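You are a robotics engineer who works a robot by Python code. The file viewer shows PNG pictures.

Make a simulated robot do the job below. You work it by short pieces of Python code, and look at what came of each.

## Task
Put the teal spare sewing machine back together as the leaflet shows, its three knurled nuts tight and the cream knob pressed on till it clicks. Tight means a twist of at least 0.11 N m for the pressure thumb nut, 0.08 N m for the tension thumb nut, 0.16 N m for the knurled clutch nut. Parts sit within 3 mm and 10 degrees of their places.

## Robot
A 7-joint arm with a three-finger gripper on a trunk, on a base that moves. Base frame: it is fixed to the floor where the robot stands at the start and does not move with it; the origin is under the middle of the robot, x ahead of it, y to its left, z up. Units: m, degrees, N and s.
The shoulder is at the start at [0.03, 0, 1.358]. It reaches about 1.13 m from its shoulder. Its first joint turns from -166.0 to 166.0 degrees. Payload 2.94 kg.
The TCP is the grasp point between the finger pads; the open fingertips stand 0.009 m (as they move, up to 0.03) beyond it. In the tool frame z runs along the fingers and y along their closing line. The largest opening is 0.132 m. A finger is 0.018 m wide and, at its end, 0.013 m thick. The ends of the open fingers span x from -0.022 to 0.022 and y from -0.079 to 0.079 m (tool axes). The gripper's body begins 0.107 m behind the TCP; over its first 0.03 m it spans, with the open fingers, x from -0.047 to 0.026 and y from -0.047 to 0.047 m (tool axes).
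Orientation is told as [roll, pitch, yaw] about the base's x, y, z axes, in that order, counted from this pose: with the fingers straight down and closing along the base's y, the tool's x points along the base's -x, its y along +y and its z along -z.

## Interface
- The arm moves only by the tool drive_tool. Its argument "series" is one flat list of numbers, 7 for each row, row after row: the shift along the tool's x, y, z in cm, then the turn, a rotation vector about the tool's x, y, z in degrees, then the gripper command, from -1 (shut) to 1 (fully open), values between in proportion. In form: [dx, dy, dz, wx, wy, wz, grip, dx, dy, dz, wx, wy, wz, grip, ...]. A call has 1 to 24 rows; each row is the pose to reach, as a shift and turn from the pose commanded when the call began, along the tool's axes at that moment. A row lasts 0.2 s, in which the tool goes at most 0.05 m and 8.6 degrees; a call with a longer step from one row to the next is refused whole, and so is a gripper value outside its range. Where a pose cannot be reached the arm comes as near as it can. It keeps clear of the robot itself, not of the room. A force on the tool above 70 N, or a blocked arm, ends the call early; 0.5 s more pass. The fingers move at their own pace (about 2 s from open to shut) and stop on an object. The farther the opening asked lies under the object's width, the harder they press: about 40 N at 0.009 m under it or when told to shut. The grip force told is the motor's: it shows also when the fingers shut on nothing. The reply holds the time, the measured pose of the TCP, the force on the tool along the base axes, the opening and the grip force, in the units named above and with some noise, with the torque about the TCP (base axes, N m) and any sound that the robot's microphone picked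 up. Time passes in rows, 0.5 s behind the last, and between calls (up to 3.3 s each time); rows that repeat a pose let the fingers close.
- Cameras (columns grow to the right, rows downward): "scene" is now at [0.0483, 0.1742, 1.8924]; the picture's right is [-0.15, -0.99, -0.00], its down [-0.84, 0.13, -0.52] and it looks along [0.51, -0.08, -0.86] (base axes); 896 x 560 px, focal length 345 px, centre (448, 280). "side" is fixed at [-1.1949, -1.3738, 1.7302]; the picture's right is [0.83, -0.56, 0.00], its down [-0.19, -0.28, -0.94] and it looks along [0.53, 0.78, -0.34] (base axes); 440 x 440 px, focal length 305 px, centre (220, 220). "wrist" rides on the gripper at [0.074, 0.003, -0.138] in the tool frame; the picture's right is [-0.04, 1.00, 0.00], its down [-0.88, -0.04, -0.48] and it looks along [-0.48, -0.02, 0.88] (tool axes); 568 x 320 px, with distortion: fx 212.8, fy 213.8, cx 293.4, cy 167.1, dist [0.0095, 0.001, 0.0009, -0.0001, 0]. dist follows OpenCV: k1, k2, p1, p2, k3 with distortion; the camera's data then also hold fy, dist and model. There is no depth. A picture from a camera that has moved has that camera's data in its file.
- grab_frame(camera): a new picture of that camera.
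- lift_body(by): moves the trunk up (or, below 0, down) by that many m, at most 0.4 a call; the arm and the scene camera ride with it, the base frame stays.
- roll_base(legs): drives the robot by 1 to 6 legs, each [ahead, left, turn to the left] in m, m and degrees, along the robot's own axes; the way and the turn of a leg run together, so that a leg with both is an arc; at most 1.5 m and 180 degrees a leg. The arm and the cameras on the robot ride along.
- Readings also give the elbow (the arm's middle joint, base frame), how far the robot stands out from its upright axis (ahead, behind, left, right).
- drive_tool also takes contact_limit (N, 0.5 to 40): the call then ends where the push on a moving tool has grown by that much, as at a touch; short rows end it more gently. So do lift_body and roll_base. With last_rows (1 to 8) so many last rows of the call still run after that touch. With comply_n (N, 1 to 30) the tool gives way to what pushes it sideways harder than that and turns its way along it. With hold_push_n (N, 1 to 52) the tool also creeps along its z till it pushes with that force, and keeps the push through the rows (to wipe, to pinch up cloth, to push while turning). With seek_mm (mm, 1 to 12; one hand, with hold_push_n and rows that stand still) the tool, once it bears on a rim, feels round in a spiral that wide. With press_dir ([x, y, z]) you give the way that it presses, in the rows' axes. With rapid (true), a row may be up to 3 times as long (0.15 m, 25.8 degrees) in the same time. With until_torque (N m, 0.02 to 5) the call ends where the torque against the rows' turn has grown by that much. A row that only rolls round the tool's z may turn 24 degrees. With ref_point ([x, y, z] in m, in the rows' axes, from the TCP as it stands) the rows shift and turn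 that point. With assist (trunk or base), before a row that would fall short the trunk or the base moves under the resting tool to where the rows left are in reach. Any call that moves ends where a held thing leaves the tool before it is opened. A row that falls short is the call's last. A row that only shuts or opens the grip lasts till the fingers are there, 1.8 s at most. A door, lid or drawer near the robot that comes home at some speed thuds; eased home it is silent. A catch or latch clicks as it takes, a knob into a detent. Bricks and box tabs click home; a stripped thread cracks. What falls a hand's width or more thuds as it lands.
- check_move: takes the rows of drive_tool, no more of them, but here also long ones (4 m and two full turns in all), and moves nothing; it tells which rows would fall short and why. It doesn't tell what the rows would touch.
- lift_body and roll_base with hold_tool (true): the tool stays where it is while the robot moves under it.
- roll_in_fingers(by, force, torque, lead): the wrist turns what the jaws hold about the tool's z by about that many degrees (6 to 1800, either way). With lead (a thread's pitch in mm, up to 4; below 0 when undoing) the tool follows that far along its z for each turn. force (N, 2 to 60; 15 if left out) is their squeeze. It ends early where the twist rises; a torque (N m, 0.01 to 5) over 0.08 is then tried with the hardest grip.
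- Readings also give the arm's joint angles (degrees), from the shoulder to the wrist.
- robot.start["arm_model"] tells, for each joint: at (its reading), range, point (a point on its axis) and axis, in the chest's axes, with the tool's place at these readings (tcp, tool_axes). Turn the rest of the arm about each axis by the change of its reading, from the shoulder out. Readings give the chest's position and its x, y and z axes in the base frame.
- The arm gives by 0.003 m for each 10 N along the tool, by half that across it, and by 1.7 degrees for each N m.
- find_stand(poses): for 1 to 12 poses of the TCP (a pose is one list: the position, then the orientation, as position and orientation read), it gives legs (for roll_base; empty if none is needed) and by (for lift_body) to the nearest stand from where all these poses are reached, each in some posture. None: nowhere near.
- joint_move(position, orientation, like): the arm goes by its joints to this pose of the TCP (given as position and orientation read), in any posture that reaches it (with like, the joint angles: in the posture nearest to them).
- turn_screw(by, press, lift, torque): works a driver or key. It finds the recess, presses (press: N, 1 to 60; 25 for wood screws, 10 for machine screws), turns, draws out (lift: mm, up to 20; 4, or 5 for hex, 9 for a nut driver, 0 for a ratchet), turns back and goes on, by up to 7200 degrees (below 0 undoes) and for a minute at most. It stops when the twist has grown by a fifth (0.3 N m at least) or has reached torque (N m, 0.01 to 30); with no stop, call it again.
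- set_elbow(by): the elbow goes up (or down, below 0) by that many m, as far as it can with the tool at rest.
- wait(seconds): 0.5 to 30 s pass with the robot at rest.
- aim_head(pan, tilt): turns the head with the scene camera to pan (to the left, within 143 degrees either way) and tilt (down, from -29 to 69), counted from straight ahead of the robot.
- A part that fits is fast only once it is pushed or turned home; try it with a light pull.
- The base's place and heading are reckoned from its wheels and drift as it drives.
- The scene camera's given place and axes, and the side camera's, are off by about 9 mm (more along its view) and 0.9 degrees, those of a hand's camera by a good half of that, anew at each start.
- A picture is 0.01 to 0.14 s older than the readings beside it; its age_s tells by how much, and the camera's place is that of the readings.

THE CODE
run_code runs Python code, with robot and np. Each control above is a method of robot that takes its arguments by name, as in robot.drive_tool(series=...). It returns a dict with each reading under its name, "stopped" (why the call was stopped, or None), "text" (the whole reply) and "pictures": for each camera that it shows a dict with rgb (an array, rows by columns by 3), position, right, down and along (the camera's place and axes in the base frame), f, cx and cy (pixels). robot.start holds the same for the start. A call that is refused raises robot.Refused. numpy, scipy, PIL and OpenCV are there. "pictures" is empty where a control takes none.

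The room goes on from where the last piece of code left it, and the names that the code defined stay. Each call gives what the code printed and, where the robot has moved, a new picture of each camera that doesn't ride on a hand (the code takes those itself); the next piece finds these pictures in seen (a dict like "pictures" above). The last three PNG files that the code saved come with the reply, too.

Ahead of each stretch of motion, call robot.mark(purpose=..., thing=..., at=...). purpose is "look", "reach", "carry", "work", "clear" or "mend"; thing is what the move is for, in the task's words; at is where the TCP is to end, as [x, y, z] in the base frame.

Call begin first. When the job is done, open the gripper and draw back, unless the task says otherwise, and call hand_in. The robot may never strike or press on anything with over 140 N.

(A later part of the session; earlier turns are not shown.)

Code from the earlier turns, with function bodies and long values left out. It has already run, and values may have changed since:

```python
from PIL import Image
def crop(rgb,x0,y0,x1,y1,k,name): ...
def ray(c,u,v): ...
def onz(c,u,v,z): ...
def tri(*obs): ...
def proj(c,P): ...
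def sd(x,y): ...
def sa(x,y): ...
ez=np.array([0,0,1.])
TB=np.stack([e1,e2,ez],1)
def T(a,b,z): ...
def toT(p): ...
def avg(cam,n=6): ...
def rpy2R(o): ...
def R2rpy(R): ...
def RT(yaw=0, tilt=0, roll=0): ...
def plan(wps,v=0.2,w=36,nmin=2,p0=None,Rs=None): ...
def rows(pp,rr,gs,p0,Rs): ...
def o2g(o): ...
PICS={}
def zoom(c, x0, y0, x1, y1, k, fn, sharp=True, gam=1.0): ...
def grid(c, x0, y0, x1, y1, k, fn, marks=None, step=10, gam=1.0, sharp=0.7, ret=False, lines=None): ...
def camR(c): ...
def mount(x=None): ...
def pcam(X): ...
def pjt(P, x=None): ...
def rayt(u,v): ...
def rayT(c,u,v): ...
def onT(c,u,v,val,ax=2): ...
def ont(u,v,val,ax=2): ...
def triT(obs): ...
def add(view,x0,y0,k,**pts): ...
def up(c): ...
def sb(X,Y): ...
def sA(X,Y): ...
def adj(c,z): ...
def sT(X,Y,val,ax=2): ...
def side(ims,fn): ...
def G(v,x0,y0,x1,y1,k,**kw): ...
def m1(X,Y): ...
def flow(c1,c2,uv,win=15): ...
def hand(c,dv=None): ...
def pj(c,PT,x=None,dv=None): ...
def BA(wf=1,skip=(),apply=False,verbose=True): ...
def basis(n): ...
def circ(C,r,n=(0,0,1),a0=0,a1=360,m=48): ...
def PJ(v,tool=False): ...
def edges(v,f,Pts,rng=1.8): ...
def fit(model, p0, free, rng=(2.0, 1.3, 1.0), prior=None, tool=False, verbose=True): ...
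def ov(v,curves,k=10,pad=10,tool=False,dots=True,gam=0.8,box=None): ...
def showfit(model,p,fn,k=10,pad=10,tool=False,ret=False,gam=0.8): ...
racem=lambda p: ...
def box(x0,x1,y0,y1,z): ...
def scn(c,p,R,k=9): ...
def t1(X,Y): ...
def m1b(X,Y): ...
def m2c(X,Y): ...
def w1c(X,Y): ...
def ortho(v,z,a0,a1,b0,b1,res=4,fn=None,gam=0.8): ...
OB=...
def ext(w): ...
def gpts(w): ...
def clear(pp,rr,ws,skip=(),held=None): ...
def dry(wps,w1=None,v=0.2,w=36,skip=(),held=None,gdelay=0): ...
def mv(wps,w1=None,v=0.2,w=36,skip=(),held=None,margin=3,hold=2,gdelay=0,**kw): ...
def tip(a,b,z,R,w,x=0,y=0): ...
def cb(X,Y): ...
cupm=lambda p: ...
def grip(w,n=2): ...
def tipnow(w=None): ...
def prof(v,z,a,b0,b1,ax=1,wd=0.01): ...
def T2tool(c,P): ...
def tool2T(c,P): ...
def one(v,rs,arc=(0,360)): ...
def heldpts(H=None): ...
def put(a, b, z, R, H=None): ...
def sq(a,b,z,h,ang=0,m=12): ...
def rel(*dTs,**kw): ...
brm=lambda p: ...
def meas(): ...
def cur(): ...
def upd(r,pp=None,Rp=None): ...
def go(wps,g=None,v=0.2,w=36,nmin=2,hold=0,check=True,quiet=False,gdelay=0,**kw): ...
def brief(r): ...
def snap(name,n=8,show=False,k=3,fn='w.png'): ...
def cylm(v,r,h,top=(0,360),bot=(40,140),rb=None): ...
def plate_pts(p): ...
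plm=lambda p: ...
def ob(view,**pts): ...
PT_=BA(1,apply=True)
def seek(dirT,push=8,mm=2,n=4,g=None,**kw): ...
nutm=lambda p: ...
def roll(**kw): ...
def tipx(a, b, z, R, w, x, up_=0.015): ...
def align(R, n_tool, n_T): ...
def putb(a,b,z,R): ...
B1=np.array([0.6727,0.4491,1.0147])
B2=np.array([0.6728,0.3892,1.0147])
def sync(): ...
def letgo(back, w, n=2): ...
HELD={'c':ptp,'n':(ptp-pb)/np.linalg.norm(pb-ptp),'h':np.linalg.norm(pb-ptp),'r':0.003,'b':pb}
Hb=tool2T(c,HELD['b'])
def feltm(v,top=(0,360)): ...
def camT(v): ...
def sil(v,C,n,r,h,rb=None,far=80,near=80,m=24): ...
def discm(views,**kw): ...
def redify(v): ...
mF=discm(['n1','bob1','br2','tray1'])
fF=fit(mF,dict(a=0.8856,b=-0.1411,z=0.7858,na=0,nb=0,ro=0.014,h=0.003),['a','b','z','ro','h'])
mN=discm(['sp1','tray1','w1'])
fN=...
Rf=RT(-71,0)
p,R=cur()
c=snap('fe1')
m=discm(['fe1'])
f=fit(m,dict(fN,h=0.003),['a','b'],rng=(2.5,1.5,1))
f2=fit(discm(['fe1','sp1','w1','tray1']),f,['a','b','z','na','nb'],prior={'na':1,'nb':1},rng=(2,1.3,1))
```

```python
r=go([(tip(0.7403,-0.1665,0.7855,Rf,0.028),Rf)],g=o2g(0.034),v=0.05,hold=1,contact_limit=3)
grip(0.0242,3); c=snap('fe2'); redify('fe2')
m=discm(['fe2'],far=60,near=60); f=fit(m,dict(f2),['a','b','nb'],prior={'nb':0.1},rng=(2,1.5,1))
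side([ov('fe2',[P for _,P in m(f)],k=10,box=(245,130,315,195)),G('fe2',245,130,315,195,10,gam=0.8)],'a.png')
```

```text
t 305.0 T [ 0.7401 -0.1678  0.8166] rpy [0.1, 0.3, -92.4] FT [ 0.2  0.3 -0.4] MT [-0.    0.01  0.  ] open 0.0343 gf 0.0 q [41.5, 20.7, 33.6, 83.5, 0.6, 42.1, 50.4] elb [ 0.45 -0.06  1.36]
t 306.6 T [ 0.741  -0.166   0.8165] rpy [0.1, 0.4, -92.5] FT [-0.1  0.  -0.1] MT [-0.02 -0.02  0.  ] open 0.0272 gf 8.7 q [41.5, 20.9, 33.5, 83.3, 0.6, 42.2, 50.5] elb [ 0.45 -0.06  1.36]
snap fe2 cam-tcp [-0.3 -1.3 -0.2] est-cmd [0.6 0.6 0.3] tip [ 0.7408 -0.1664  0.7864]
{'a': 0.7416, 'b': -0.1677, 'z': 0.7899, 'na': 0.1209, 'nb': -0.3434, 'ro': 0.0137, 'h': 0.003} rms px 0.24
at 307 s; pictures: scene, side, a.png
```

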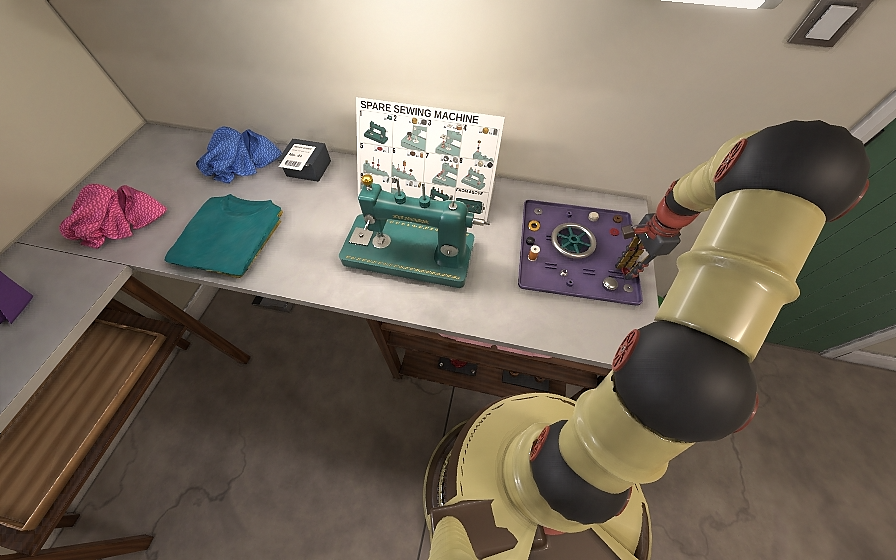

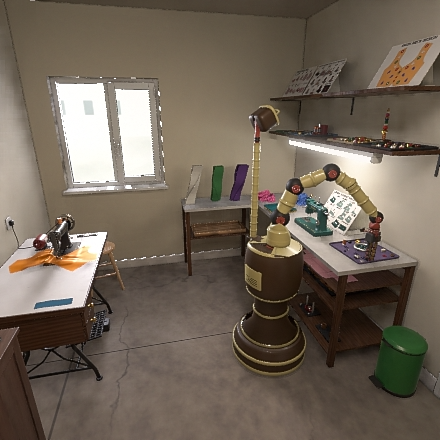

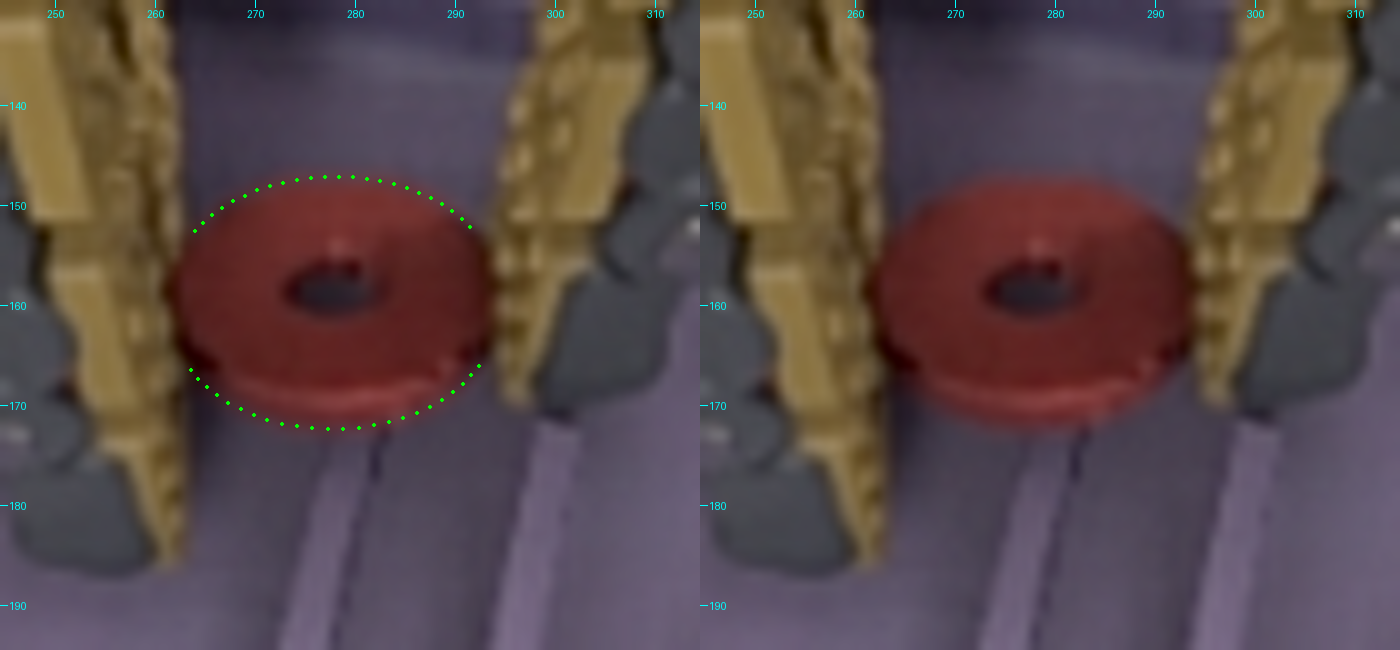

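```python
nT=np.array([f['na'],f['nb'],1.]); nT/=np.linalg.norm(nT)
HELD={'c':T2tool(c,[f['a'],f['b'],f['z']]),'n':hand(c)[1].T@T(*nT),'h':0.003,'r':0.014}; print(HELD)
Rq=align(RT(0,18),HELD['n'],(0,0,1)); print(R2rpy(Rq))
P1=np.array([B1[0],B1[1],1.0655]); P2=np.array([B2[0],B2[1],1.0655])
robot.mark(purpose='carry',thing='red felt pad',at=list(put(B1[0],B1[1],1.018,Rq)))
p,R=cur()
mv([(p+T(0,0.002,0.04),R),(T(0.67,-0.05,0.93),RT(-50,5)),(T(0.60,0.15,1.04),RT(-25,11)),(T(0.605,0.34,1.115),RT(-5,17)),(put(P1[0],P1[1],P1[2]+0.023,Rq),Rq)],held=heldpts(),v=0.22,margin=2,skip=('table',))
c=snap('fe3'); Hc=tool2T(c,HELD['c']); nT=toT(hand(c)[1]@HELD['n']); print(Hc,nT); redify('fe3')
m=discm(['fe3'],far=60,near=60); f=fit(m,dict(f,a=Hc[0],b=Hc[1],z=Hc[2],na=nT[0],nb=nT[1]),['a','b','na'],prior={'na':0.1},rng=(2,1.5,1))
side([ov('fe3',[P for _,P in m(f)]+[circ(P1,0.0028,m=10),circ(B1,0.0125),circ(P2,0.0028,m=10)],k=8,box=(245,135,365,230)),G('fe3',250,135,310,215,10,gam=0.8)],'a.png')
```

```text
{'c': array([-0.0015,  0.0003,  0.0265]), 'n': array([-0.3357,  0.0041, -0.942 ]), 'h': 0.003, 'r': 0.014}
[  0.2498 -19.6168 -21.3805]
clearance mm {'pin1': 19.5}
t 312.2 T [0.662  0.4499 1.111 ] rpy [0.2, -19.7, -21.6] FT [ 0.1  0.  -0.1] MT [-0.05 -0.02  0.  ] open 0.0272 gf 7.9 q [-24.9, 5.4, 21.6, 81.9, -16.5, 58.0, 53.6] elb [0.29 0.15 1.46]
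snap fe3 cam-tcp [ 0.2 -0.4  0.4] est-cmd [-0.1  0.4 -0.8] tip [0.6722 0.4498 1.0829]
[0.6724 0.45   1.0867] [0.001  0.0007 1.    ]
{'a': 0.6727, 'b': 0.4498, 'z': 1.0867, 'na': 0.0813, 'nb': 0.0007, 'ro': 0.0137, 'h': 0.003} rms px 0.26
at 312 s; pictures: scene, side, a.png
```

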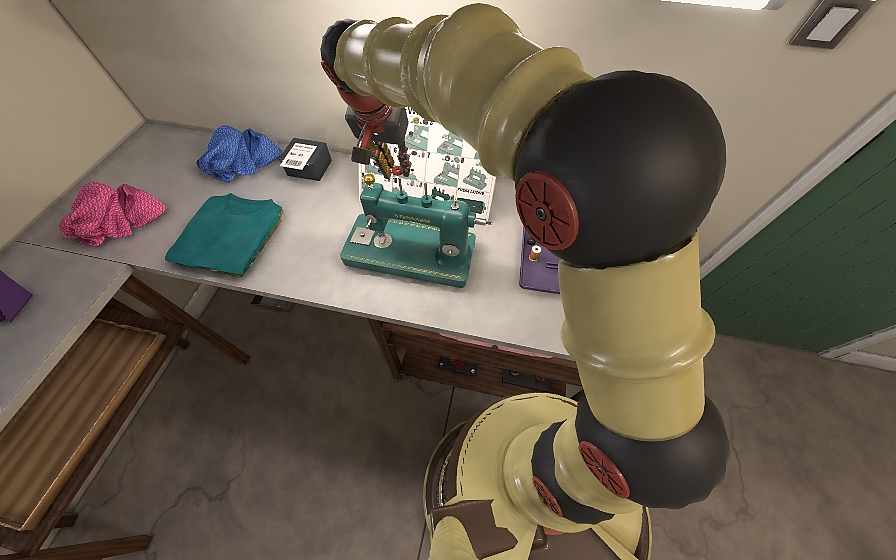

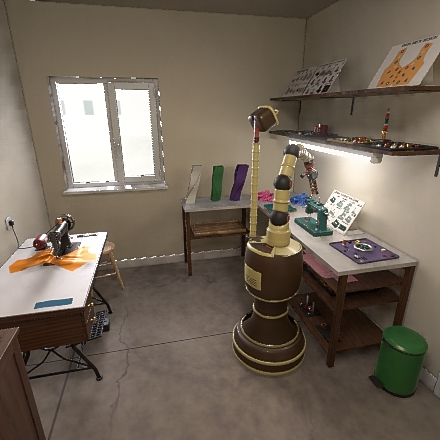

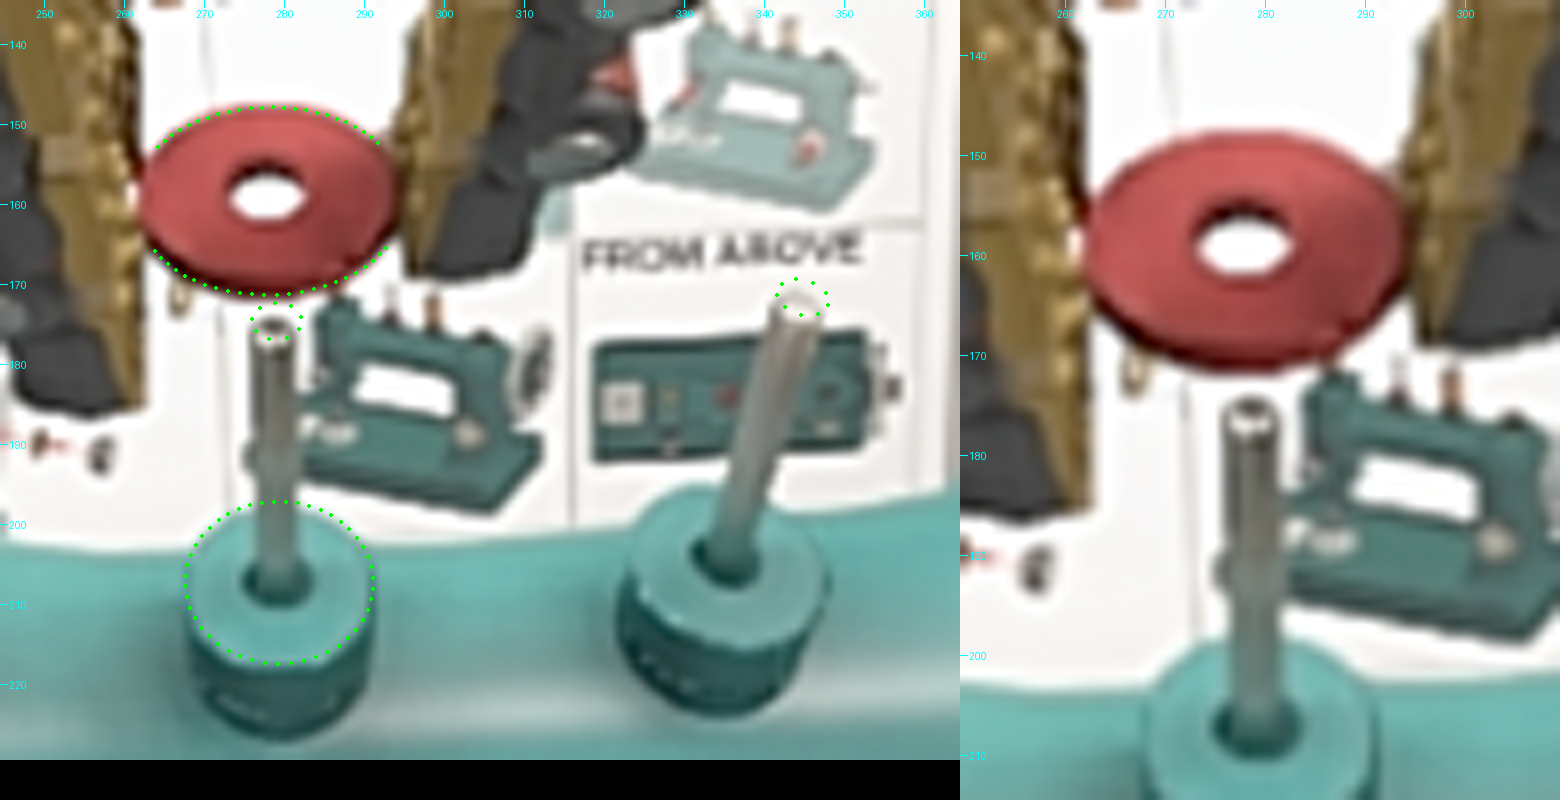

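```python
print(onT(c,278.5,176.0,1.0642),onT(c,344,172.9,1.0642))
r=rel((-0.0002,-0.0004,-0.012),(-0.0002,-0.0004,-0.0685),v=0.03,contact_limit=3)
c=snap('fe4'); Hc=tool2T(c,HELD['c']); print(Hc)
G('fe4',240,105,320,200,9,gam=0.8).save('a.png')
```

```text
[0.6722 0.4497 1.0642] [0.6725 0.3898 1.0642]
t 315.8 T [0.6613 0.447  1.0448] rpy [0.2, -19.8, -21.6] FT [1.  0.9 0.1] MT [-0.    0.01  0.03] open 0.0272 gf 8.4 q [-24.8, 5.8, 25.8, 85.5, -18.3, 50.1, 56.6] elb [0.3  0.16 1.45]
snap fe4 cam-tcp [-0.2  1.9 -1.3] est-cmd [-0.1  0.9 -0.6] tip [0.6713 0.448  1.0159]
[0.6715 0.4483 1.0197]
at 316 s; pictures: scene, side, a.png
```

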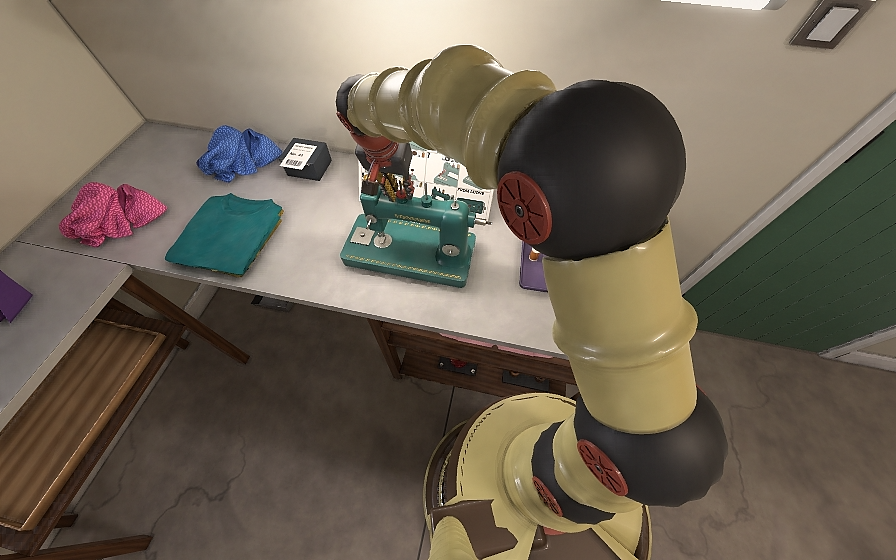

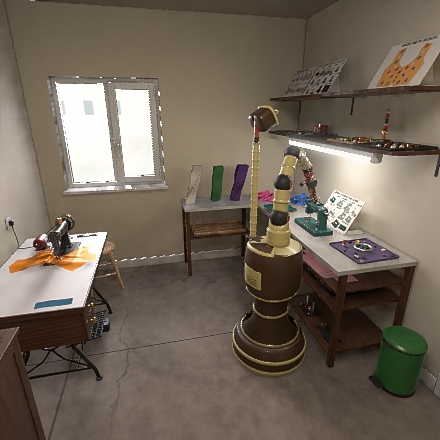

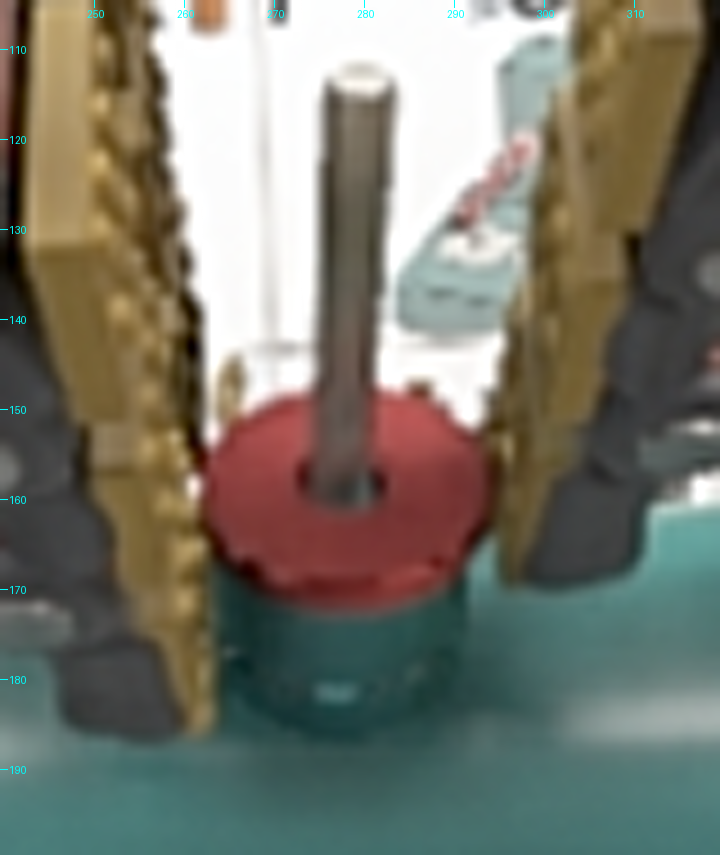

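```python
robot.mark(purpose='clear',thing='red felt pad',at=list(cur()[0]+T(-0.05,0,0.03)))
letgo((0,0,-0.001),0.036,1)
Rf=RT(0,0)
robot.mark(purpose='reach',thing='red felt pad',at=list(tip(fF['a'],fF['b'],0.783,Rf,0.028)))
p,R=cur()
mv([(p+T(-0.012,0,0.014),R),(p+T(-0.055,0,0.035),R),(T(0.59,0.33,1.07),RT(0,16)),(T(0.62,0.12,1.0),RT(0,9)),(T(0.79,-0.09,0.91),RT(0,2)),(tip(fF['a'],fF['b'],0.812,Rf,0.036),Rf)],v=0.22,margin=-6)
c=snap('fe5'); redify('fe5')
m=discm(['fe5']); f=fit(m,dict(fF,z=0.7855,h=0.003),['a','b'],rng=(2.5,1.5,1))
side([ov('fe5',[P for _,P in m(f)],k=9,box=(240,140,320,210)),G(avg('scene'),355,165,445,215,10)],'a.png')
```

```text
t 316.6 T [0.6637 0.4455 1.0427] rpy [0.0, -19.6, -21.1] FT [ 0.3 -0.8 -0.3] MT [ 0.01 -0.04  0.02] open 0.0366 gf 0.0 q [-24.7, 5.7, 25.9, 85.7, -18.2, 49.9, 56.0] elb [0.3  0.16 1.45]
clearance mm {'arm': -0.4, 'pin1': 11.8, 'pin2': 13.0, 'cream': 20.6, 'head': 20.6, 'pillar': 23.4}
t 323.8 T [ 0.8841 -0.1386  0.8403] rpy [0.1, 0.1, -21.1] FT [ 0.3 -0.3 -0.2] MT [-0.02 -0.02 -0.01] open 0.0366 gf 0.0 q [35.4, 38.3, 22.7, 62.6, 0.2, 56.2, -14.3] elb [ 0.52 -0.05  1.31]
snap fe5 cam-tcp [-0.5  0.4  0.6] est-cmd [-0.2  0.2  0.3] tip [ 0.8839 -0.1383  0.8109]
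{'a': 0.8867, 'b': -0.1407, 'z': 0.7855, 'na': 0.0, 'nb': 0.0, 'ro': 0.0137, 'h': 0.003} rms px 0.21
at 324 s; pictures: scene, side, a.png
```

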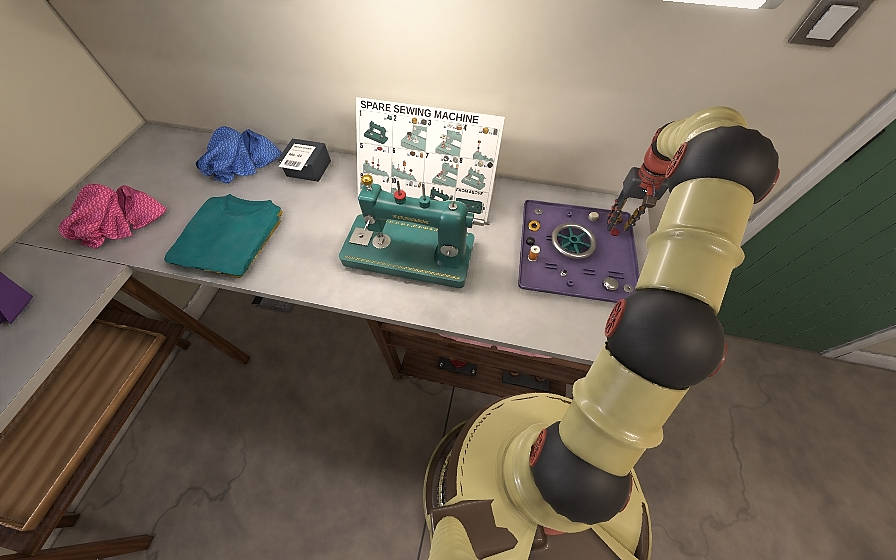

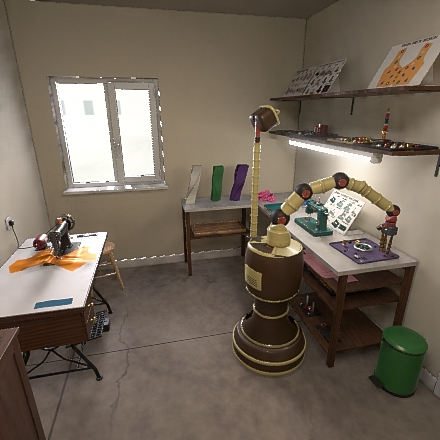

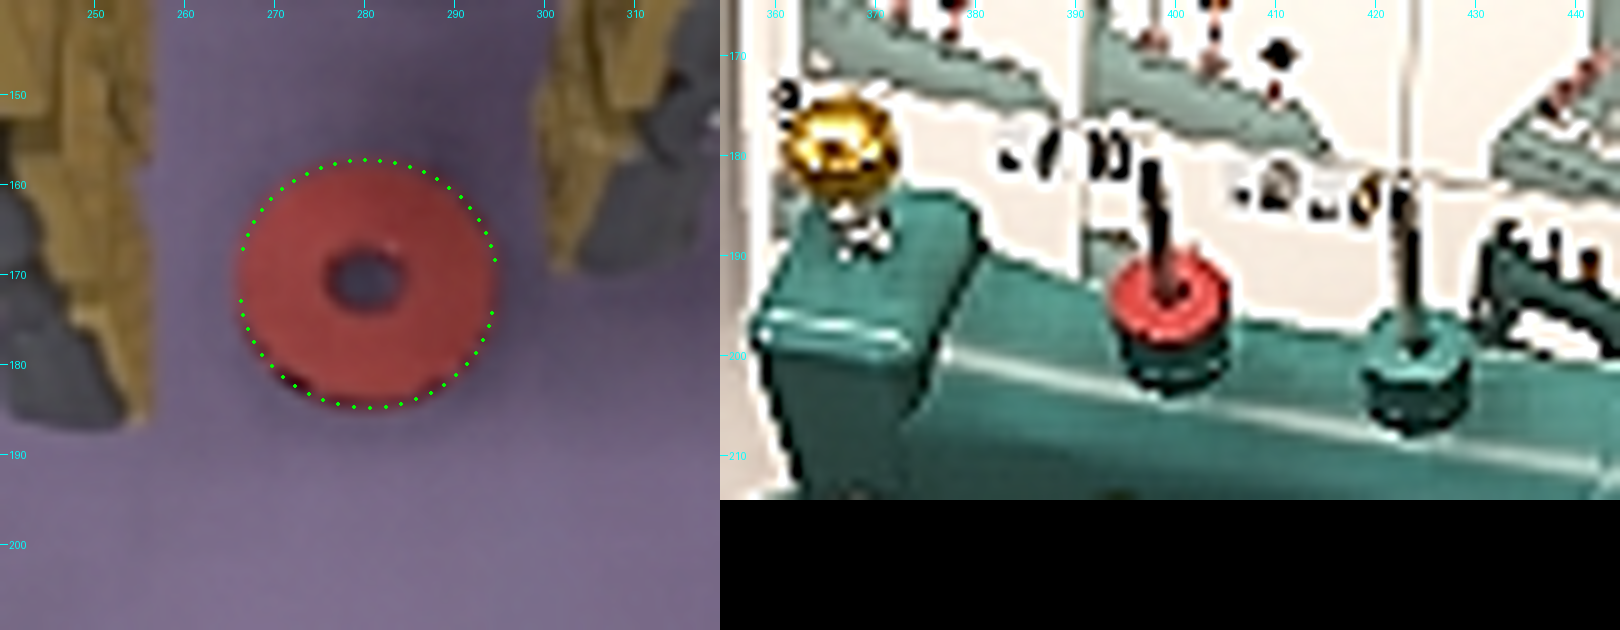

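```python
r=go([(tip(f['a'],f['b'],0.792,Rf,0.033),Rf),(tip(f['a'],f['b'],0.778,Rf,0.033),Rf)],g=o2g(0.033),v=0.03,contact_limit=2.5)
c=snap('fe6'); redify('fe6'); m=discm(['fe6'],far=60,near=60); f=fit(m,f,['a','b'],rng=(2,1.5,1))
grip(0.0242,3); c=snap('fe7'); redify('fe7')
m=discm(['fe7'],far=60,near=60); f=fit(m,f,['a','b'],rng=(2,1.5,1))
side([ov('fe7',[P for _,P in m(f)],k=10,box=(245,130,315,195)),G('fe7',245,130,315,195,10,gam=0.8)],'a.png')
```

```text
t 325.9 T [ 0.8865 -0.1409  0.8141] rpy [0.1, 0.2, -21.1] FT [-0.6  0.8  1.9] MT [-0.02 -0.03  0.04] open 0.0332 gf 0.0 q [35.5, 40.6, 23.1, 61.6, 0.2, 54.6, -14.4] elb [ 0.53 -0.05  1.29]
   >> stopped in row 7: the force on the tool changed by as much as was asked; the commanded pose now lies on the row's line, as far along as the tool got
snap fe6 cam-tcp [-0.1  1.2 -0. ] est-cmd [-0.1  0.6 -0. ] tip [ 0.8864 -0.1401  0.7843]
{'a': 0.8862, 'b': -0.14, 'z': 0.7855, 'na': 0.0, 'nb': 0.0, 'ro': 0.0137, 'h': 0.003} rms px 0.34
t 327.0 T [ 0.8869 -0.1394  0.814 ] rpy [0.2, 0.2, -21.2] FT [-0.1 -0.   0.2] MT [ 0.   -0.03 -0.02] open 0.0275 gf 9.5 q [35.5, 40.5, 23.2, 61.7, 0.2, 54.6, -14.4] elb [ 0.53 -0.05  1.29]
snap fe7 cam-tcp [-1.7  0.6 -0.2] est-cmd [-0.4  1.2 -0.2] tip [ 0.8859 -0.1391  0.7839]
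{'a': 0.8869, 'b': -0.1389, 'z': 0.7855, 'na': 0.0, 'nb': 0.0, 'ro': 0.0137, 'h': 0.003} rms px 0.48
at 327 s; pictures: scene, side, a.png
```

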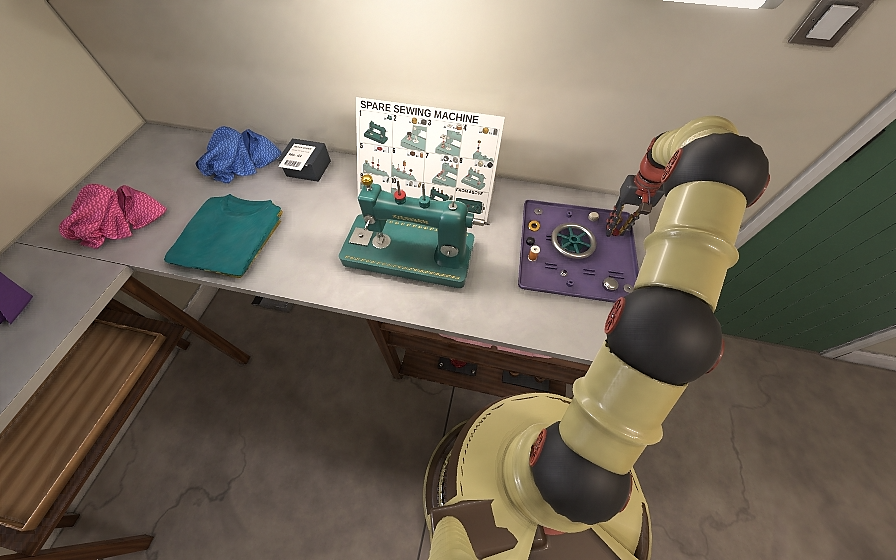

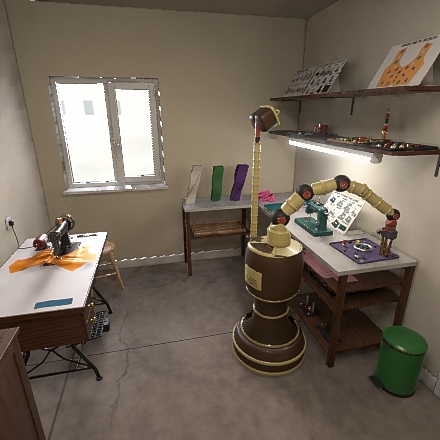

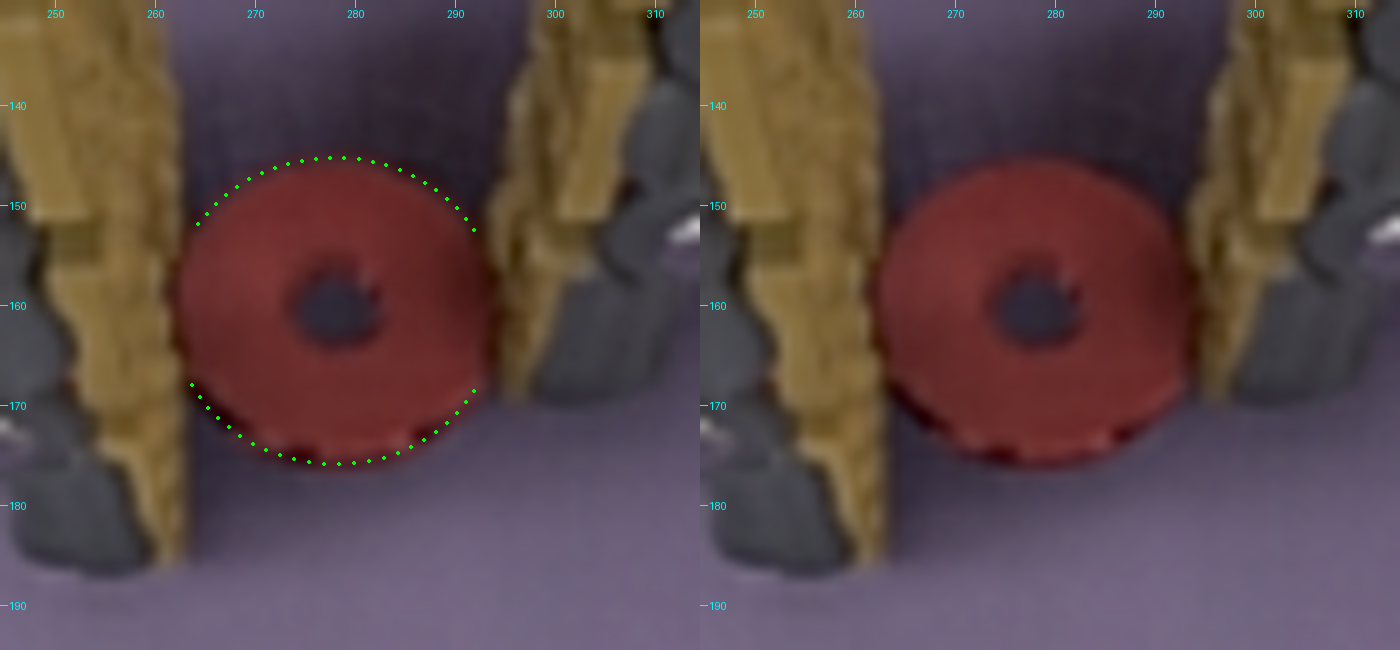

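```python
c=PICS['fe7']
HELD={'c':T2tool(c,[f['a'],f['b'],f['z']]),'n':hand(c)[1].T@ez,'h':0.003,'r':0.014}
print(HELD)
Rf=RT(0,5)
P2=np.array([0.6727,0.3895])
hov=put(P2[0],P2[1],1.0642+0.003+0.008,Rf)
print(toT(hov))
robot.mark(purpose='carry',thing='red felt',at=[float(x) for x in hov])
p,R=cur()
wps=[(p+T(-0.004,0.004,0.04),RT(0,0)),(T(0.78,0.02,0.94),RT(0,2)),(T(0.625,0.17,1.03),RT(0,5)),(T(0.62,0.32,1.105),Rf),(hov+T(-0.008,-0.008,0.008),Rf),(hov,Rf)]
r=mv(wps,held=heldpts(),v=0.2)
c=snap('fe8',show=True)
```

```text
{'c': array([-0.001 ,  0.0002,  0.0284]), 'n': array([ 0.0056,  0.003 , -1.    ]), 'h': 0.003, 'r': 0.014}
[0.6693 0.3893 1.1034]
clearance mm {'pin2': 10.8, 'table': 14.7, 'cream': 17.4, 'lamp': 19.8, 'wheel': 23.3}
t 332.5 T [0.6714 0.3858 1.1016] rpy [0.2, -4.9, -21.4] FT [ 0.2 -0.1 -0.2] MT [0.03 0.01 0.  ] open 0.0275 gf 8.8 q [-15.2, 8.2, 19.5, 80.2, -3.0, 67.9, 37.6] elb [0.32 0.14 1.46]
snap fe8 cam-tcp [-1.3 -0.6  1.2] est-cmd [-0.6 -0.3  0.6] tip [0.6734 0.3855 1.0723]
at 332 s; pictures: scene, side, w.png
```

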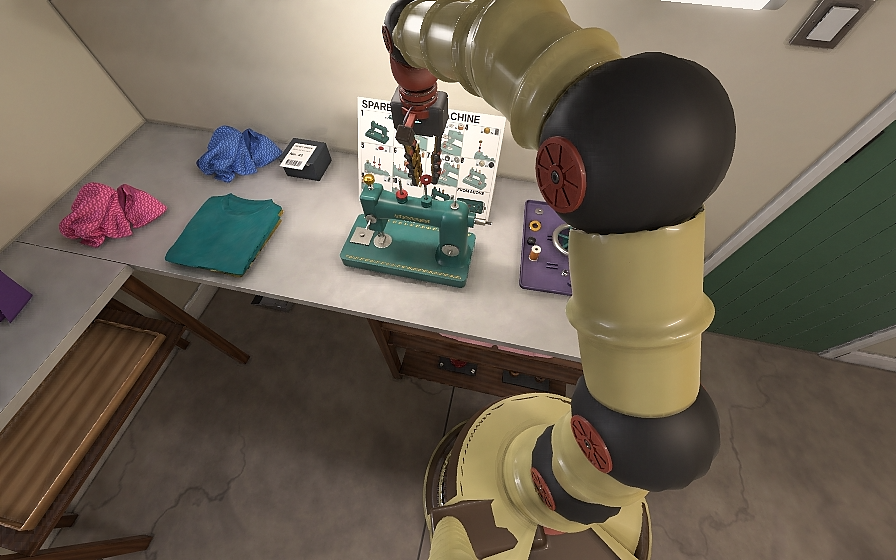

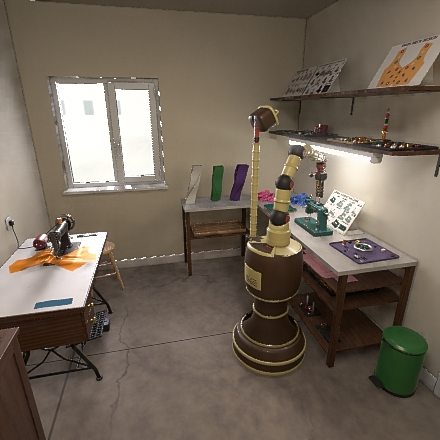

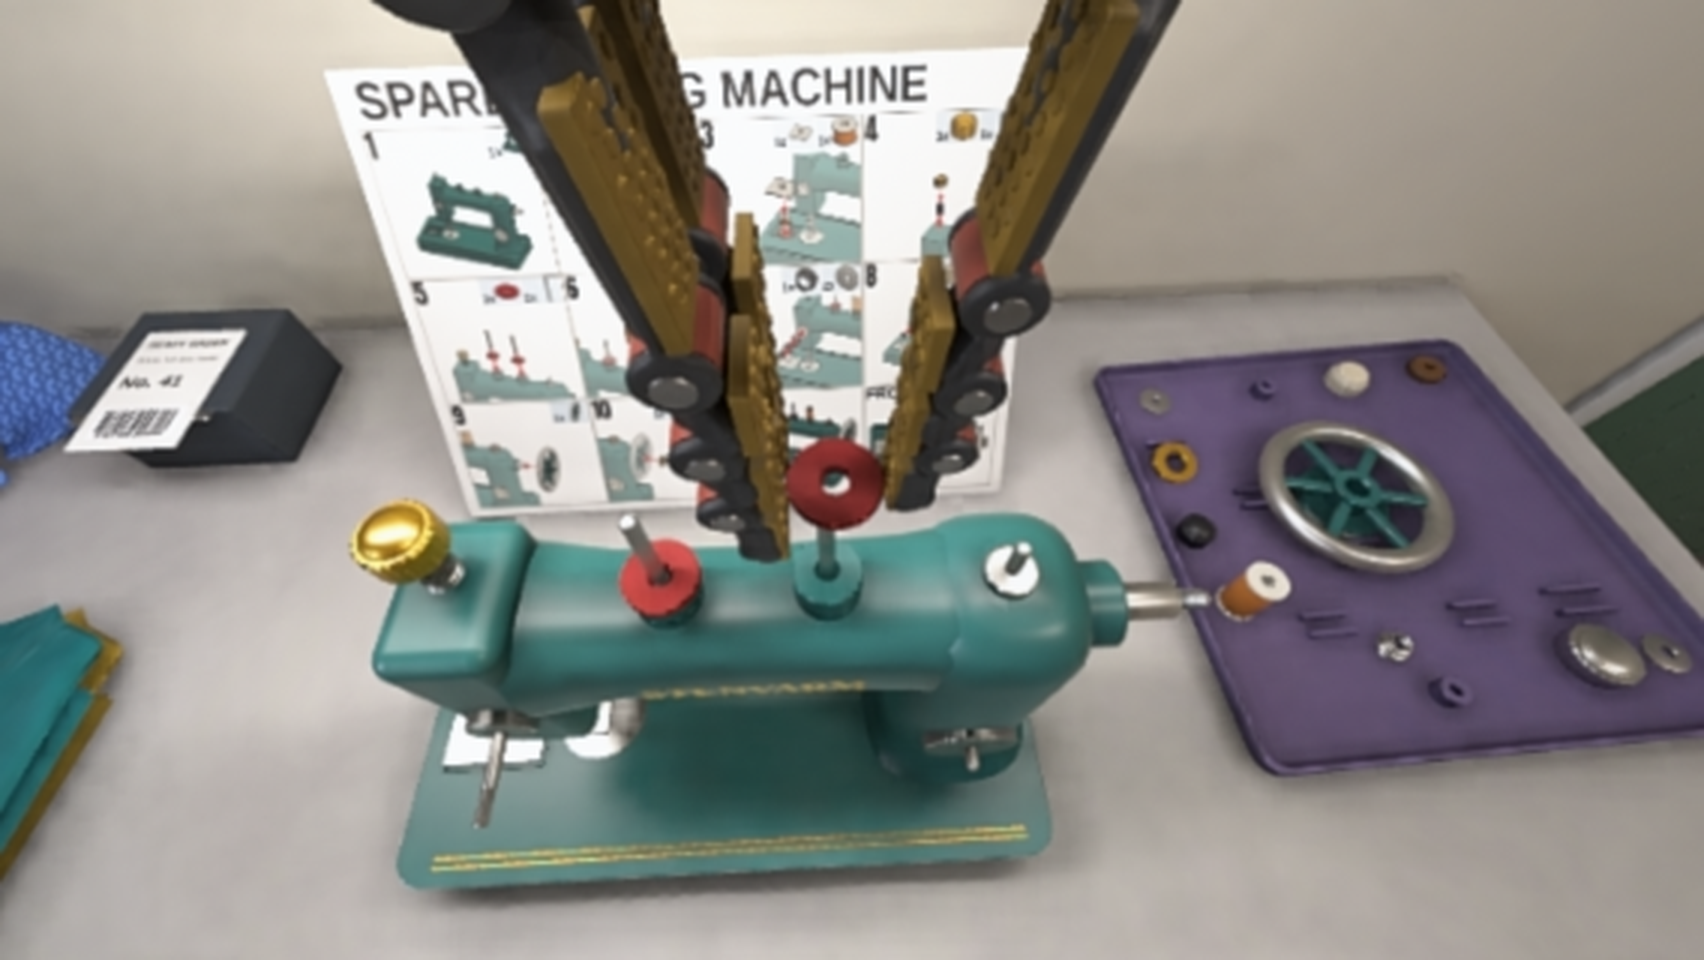

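```python
c=PICS['fe8']
print('felt',tool2T(c,HELD['c']))
```

```text
felt [0.6742 0.3857 1.074 ]
at 332 s; pictures: none, as the robot has not moved
```

```python
c=PICS['fe8']
fc=tool2T(c,HELD['c']); nT=hand(c)[1]@HELD['n']@TB
cur_=[circ(fc,0.0138,nT),circ(fc,0.0045,nT,m=16),circ([0.6727,0.3892,1.0147],0.0125),circ([0.6727,0.3895,1.0147],0.00275,m=12),circ([0.6727,0.3895,1.0642],0.00275,m=12),circ([0.6727,0.4491,1.0642],0.00275,m=12),circ([0.6728,0.3214,1.0259],0.003,m=12)]
a=ov('fe8',cur_,k=8,box=(195,135,355,215))
b=G('fe8',195,135,355,215,8,gam=0.8)
o=Image.new('RGB',(a.width,a.height*2)); o.paste(a,(0,0)); o.paste(b,(0,a.height)); o.save('a.png')
```

```text
at 332 s; pictures: a.png
```

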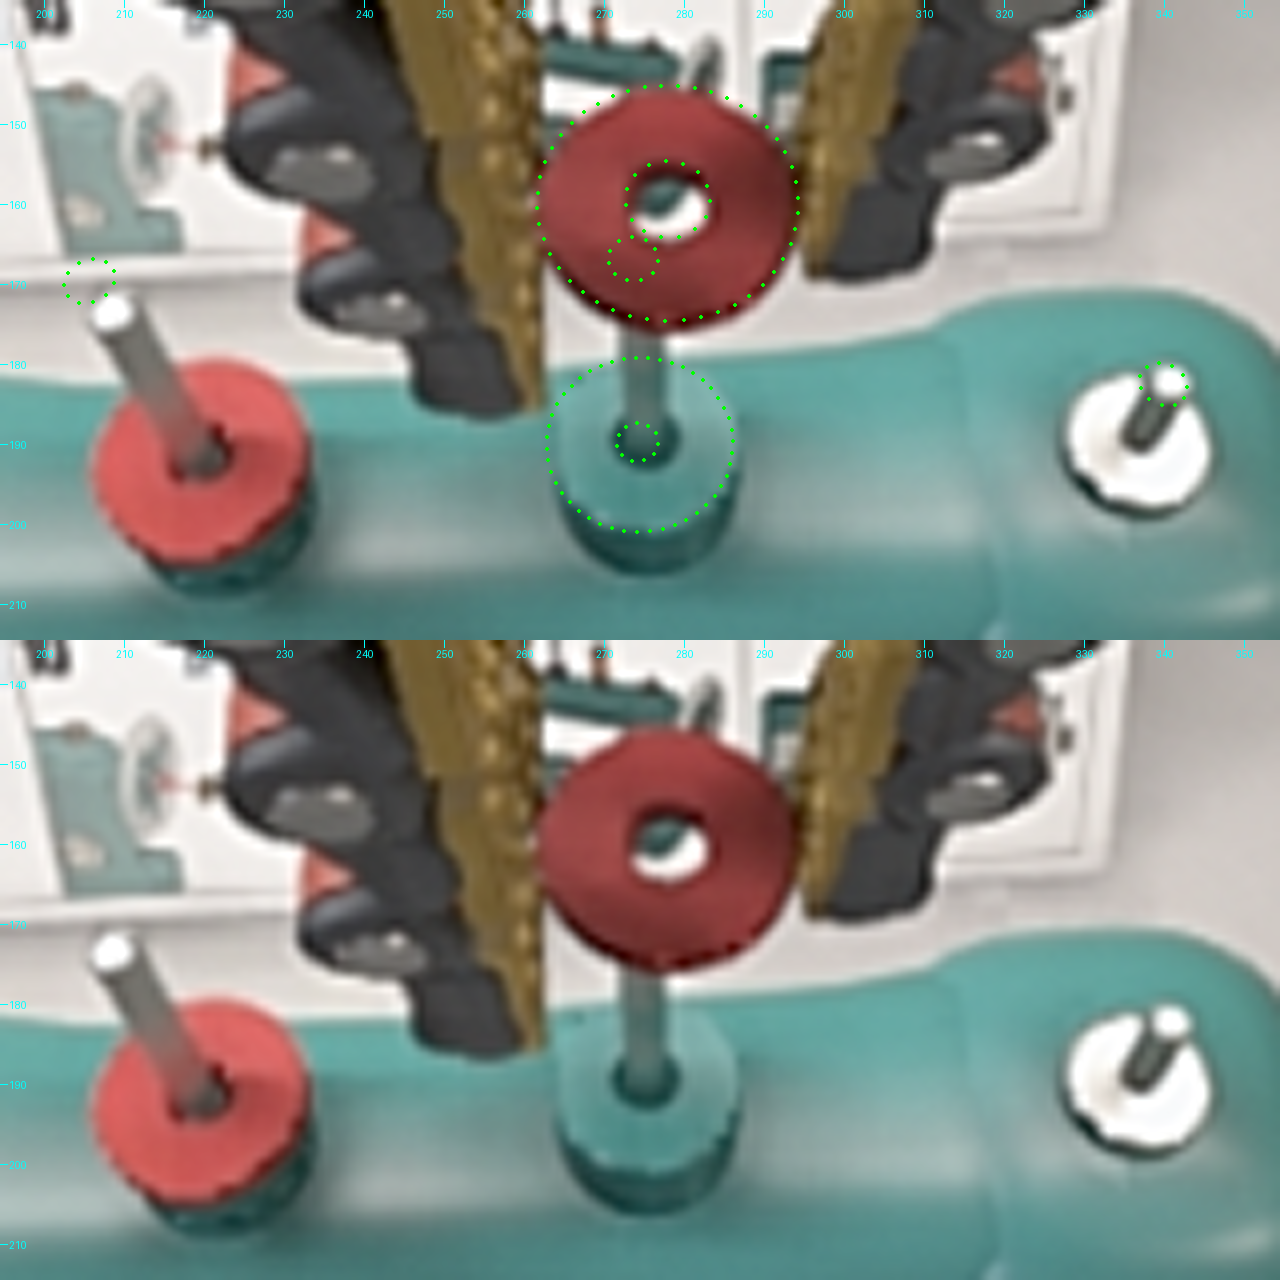

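```python
print(list(PICS.keys()))
ims=[]
for v in ['fe3','fe4','fe8']:
    if v in PICS:
        cur_=[circ([0.6727,0.4491,1.0177],0.0138),circ([0.6727,0.3892,1.0147],0.0125),circ([0.6727,0.3895,1.0642],0.00275,m=12),circ([0.6727,0.4491,1.0642],0.00275,m=12)]
        ims.append(ov(v,cur_,k=6,pad=12))
side(ims,'a.png')
print(onT(PICS['fe8'],208.5,173.3,0.6727,0),onT(PICS['fe8'],208.5,173.3,0.4491,1),onT(PICS['fe8'],208.5,173.3,1.0642,2))
```

```text
['w0', 'w1', 'tray1', 'leafR', 'leafL', 'm1', 'm2', 'cup1', 'cup2', 'cup3', 'race1', 'race2', 'race3', 'br1', 'br2', 'br3', 'br4', 'br5', 'br6', 'bob1', 'bob2', 'bob3', 'bob4', 'bob5', 'pl1', 'pl2', 'pl3', 'pl4', 'pl5', 'pl6', 'sp1', 'sp2', 'sp3', 'sp4', 'sp5', 'sp6', 'sp7', 'n1', 'n2', 'n3', 'n4', 'n5', 'n6', 'pin1', 'pin2', 'pin3', 'pin4', 'pin5', 'pin6', 'pin7', 'pin8', 'pin9', 'pin10', 'pin11', 'fe1', 'fe2', 'fe3', 'fe4', 'fe5', 'fe6', 'fe7', 'fe8']
[0.6727 0.4485 1.0573] [0.6737 0.4491 1.0554] [0.6689 0.4461 1.0642]
at 332 s; pictures: none, as the robot has not moved
```

```python
print([i.size for i in ims])
ims=[]
for v in ['pin11','fe3','fe8']:
    cur_=[circ([0.6727,0.4491,1.0177],0.0138),circ([0.6727,0.3892,1.0147],0.0125),circ([0.6727,0.3895,1.0642],0.00275,m=12),circ([0.6727,0.4491,1.0642],0.00275,m=12)]
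    ims.append(ov(v,cur_,k=6,pad=12))
print([i.size for i in ims])
side(ims,'b.png')
```

```text
[(630, 426), (768, 540), (648, 378)]
[(750, 432), (630, 426), (648, 378)]
at 332 s; pictures: none, as the robot has not moved
```

```python
side(ims[:2],'b.png')
```

```text
at 332 s; pictures: b.png
```

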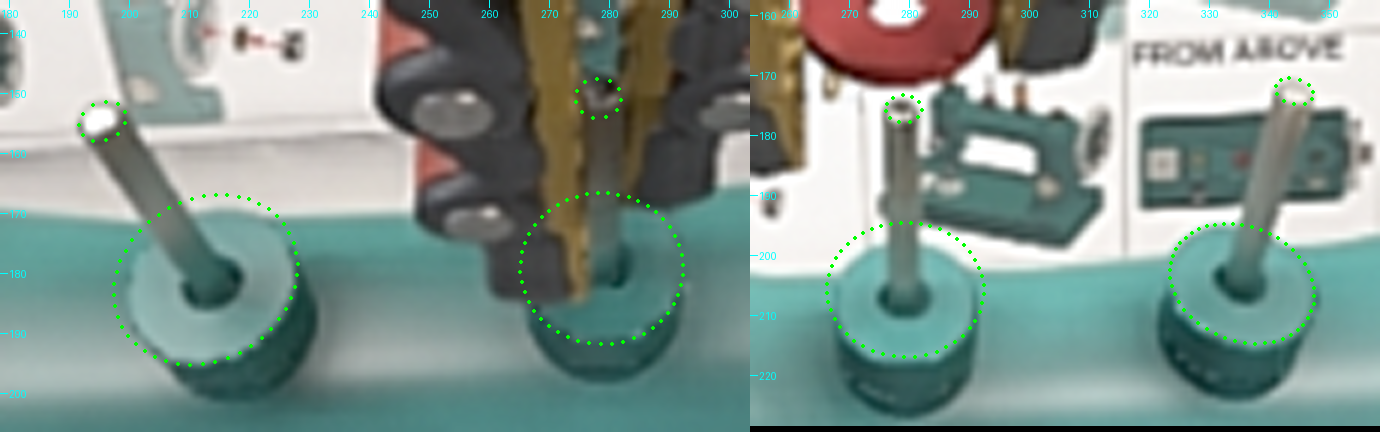

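```python
ims=[]
for v in ['fe4','fe8']:
    cur_=[circ([0.6727,0.4491,1.0177],0.0138),circ([0.6727,0.3892,1.0147],0.0125),circ([0.6727,0.3895,1.0642],0.00275,m=12),circ([0.6727,0.4491,1.0642],0.00275,m=12)]
    ims.append(ov(v,cur_,k=7,pad=12))
print([i.size for i in ims])
side(ims,'b.png')
for v in ['fe4','fe8']: print(v,camT(v))
for v in ['pin4','pin5','pin6','pin9','pin10','pin11']:
    c=PICS[v]; print(v,toT(c['p']),c['open'])
```

```text
[(896, 630), (756, 441)]
fe4 [0.5417 0.4541 1.1424]
fe8 [0.5801 0.3912 1.2275]
pin4 [ 0.6759 -0.0132  0.8751] 0.0054
pin5 [0.6784 0.4476 1.0884] 0.0054
pin6 [0.6791 0.4491 1.0658] 0.0054
pin9 [0.9293 0.0006 0.8447] 0.0057
pin10 [0.6787 0.3879 1.0875] 0.0057
pin11 [0.6782 0.3889 1.0662] 0.0057
at 332 s; pictures: b.png
```

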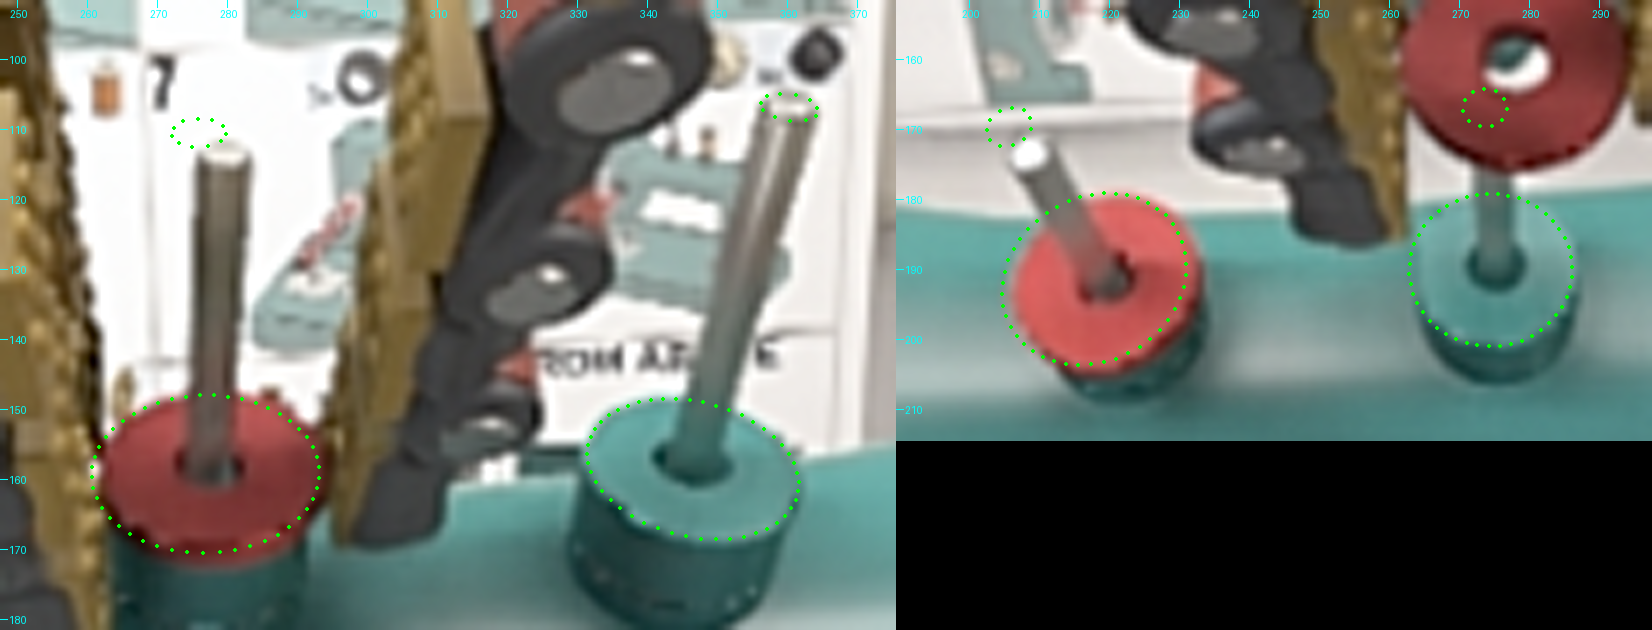

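```python
print(triT({'fe4':(279.1,113.6),'fe8':(208.5,173.3)}))
print(triT({'pin11':(195.2,154.6),'fe3':(278.9,175.7)}))
print(onT(PICS['fe4'],279.1,113.6,1.0642),onT(PICS['fe8'],208.5,173.3,1.0642))
```

```text
[0.6696 0.4468 1.0632]
[0.6727 0.4493 1.0642]
[0.6684 0.4471 1.0642] [0.6689 0.4461 1.0642]
at 332 s; pictures: none, as the robot has not moved
```

```python
p,R=cur()
robot.mark(purpose='carry',thing='red felt',at=[float(x) for x in p+T(-0.0015,0.003,-0.0555)])
r=rel((-0.0015,0.003,-0.002),(-0.0015,0.003,-0.012),(-0.0015,0.003,-0.0555),v=0.025,contact_limit=3,hold=2)
c=snap('fe9')
print(tool2T(c,HELD['c']))
G('fe9',220,95,340,200,8,gam=0.8).save('a.png')
```

```text
t 335.7 T [0.6695 0.3909 1.0481] rpy [0.1, -4.9, -21.4] FT [ 0.7 -1.   0.5] MT [-0.03 -0.02  0.  ] open 0.0275 gf 8.5 q [-15.7, 8.8, 22.5, 82.8, -3.3, 61.7, 38.6] elb [0.32 0.15 1.45]
snap fe9 cam-tcp [-0.1  0.2  0.7] est-cmd [0.1 1.3 1. ] tip [0.672  0.391  1.0185]
[0.6729 0.3912 1.0202]
at 336 s; pictures: scene, side, a.png
```

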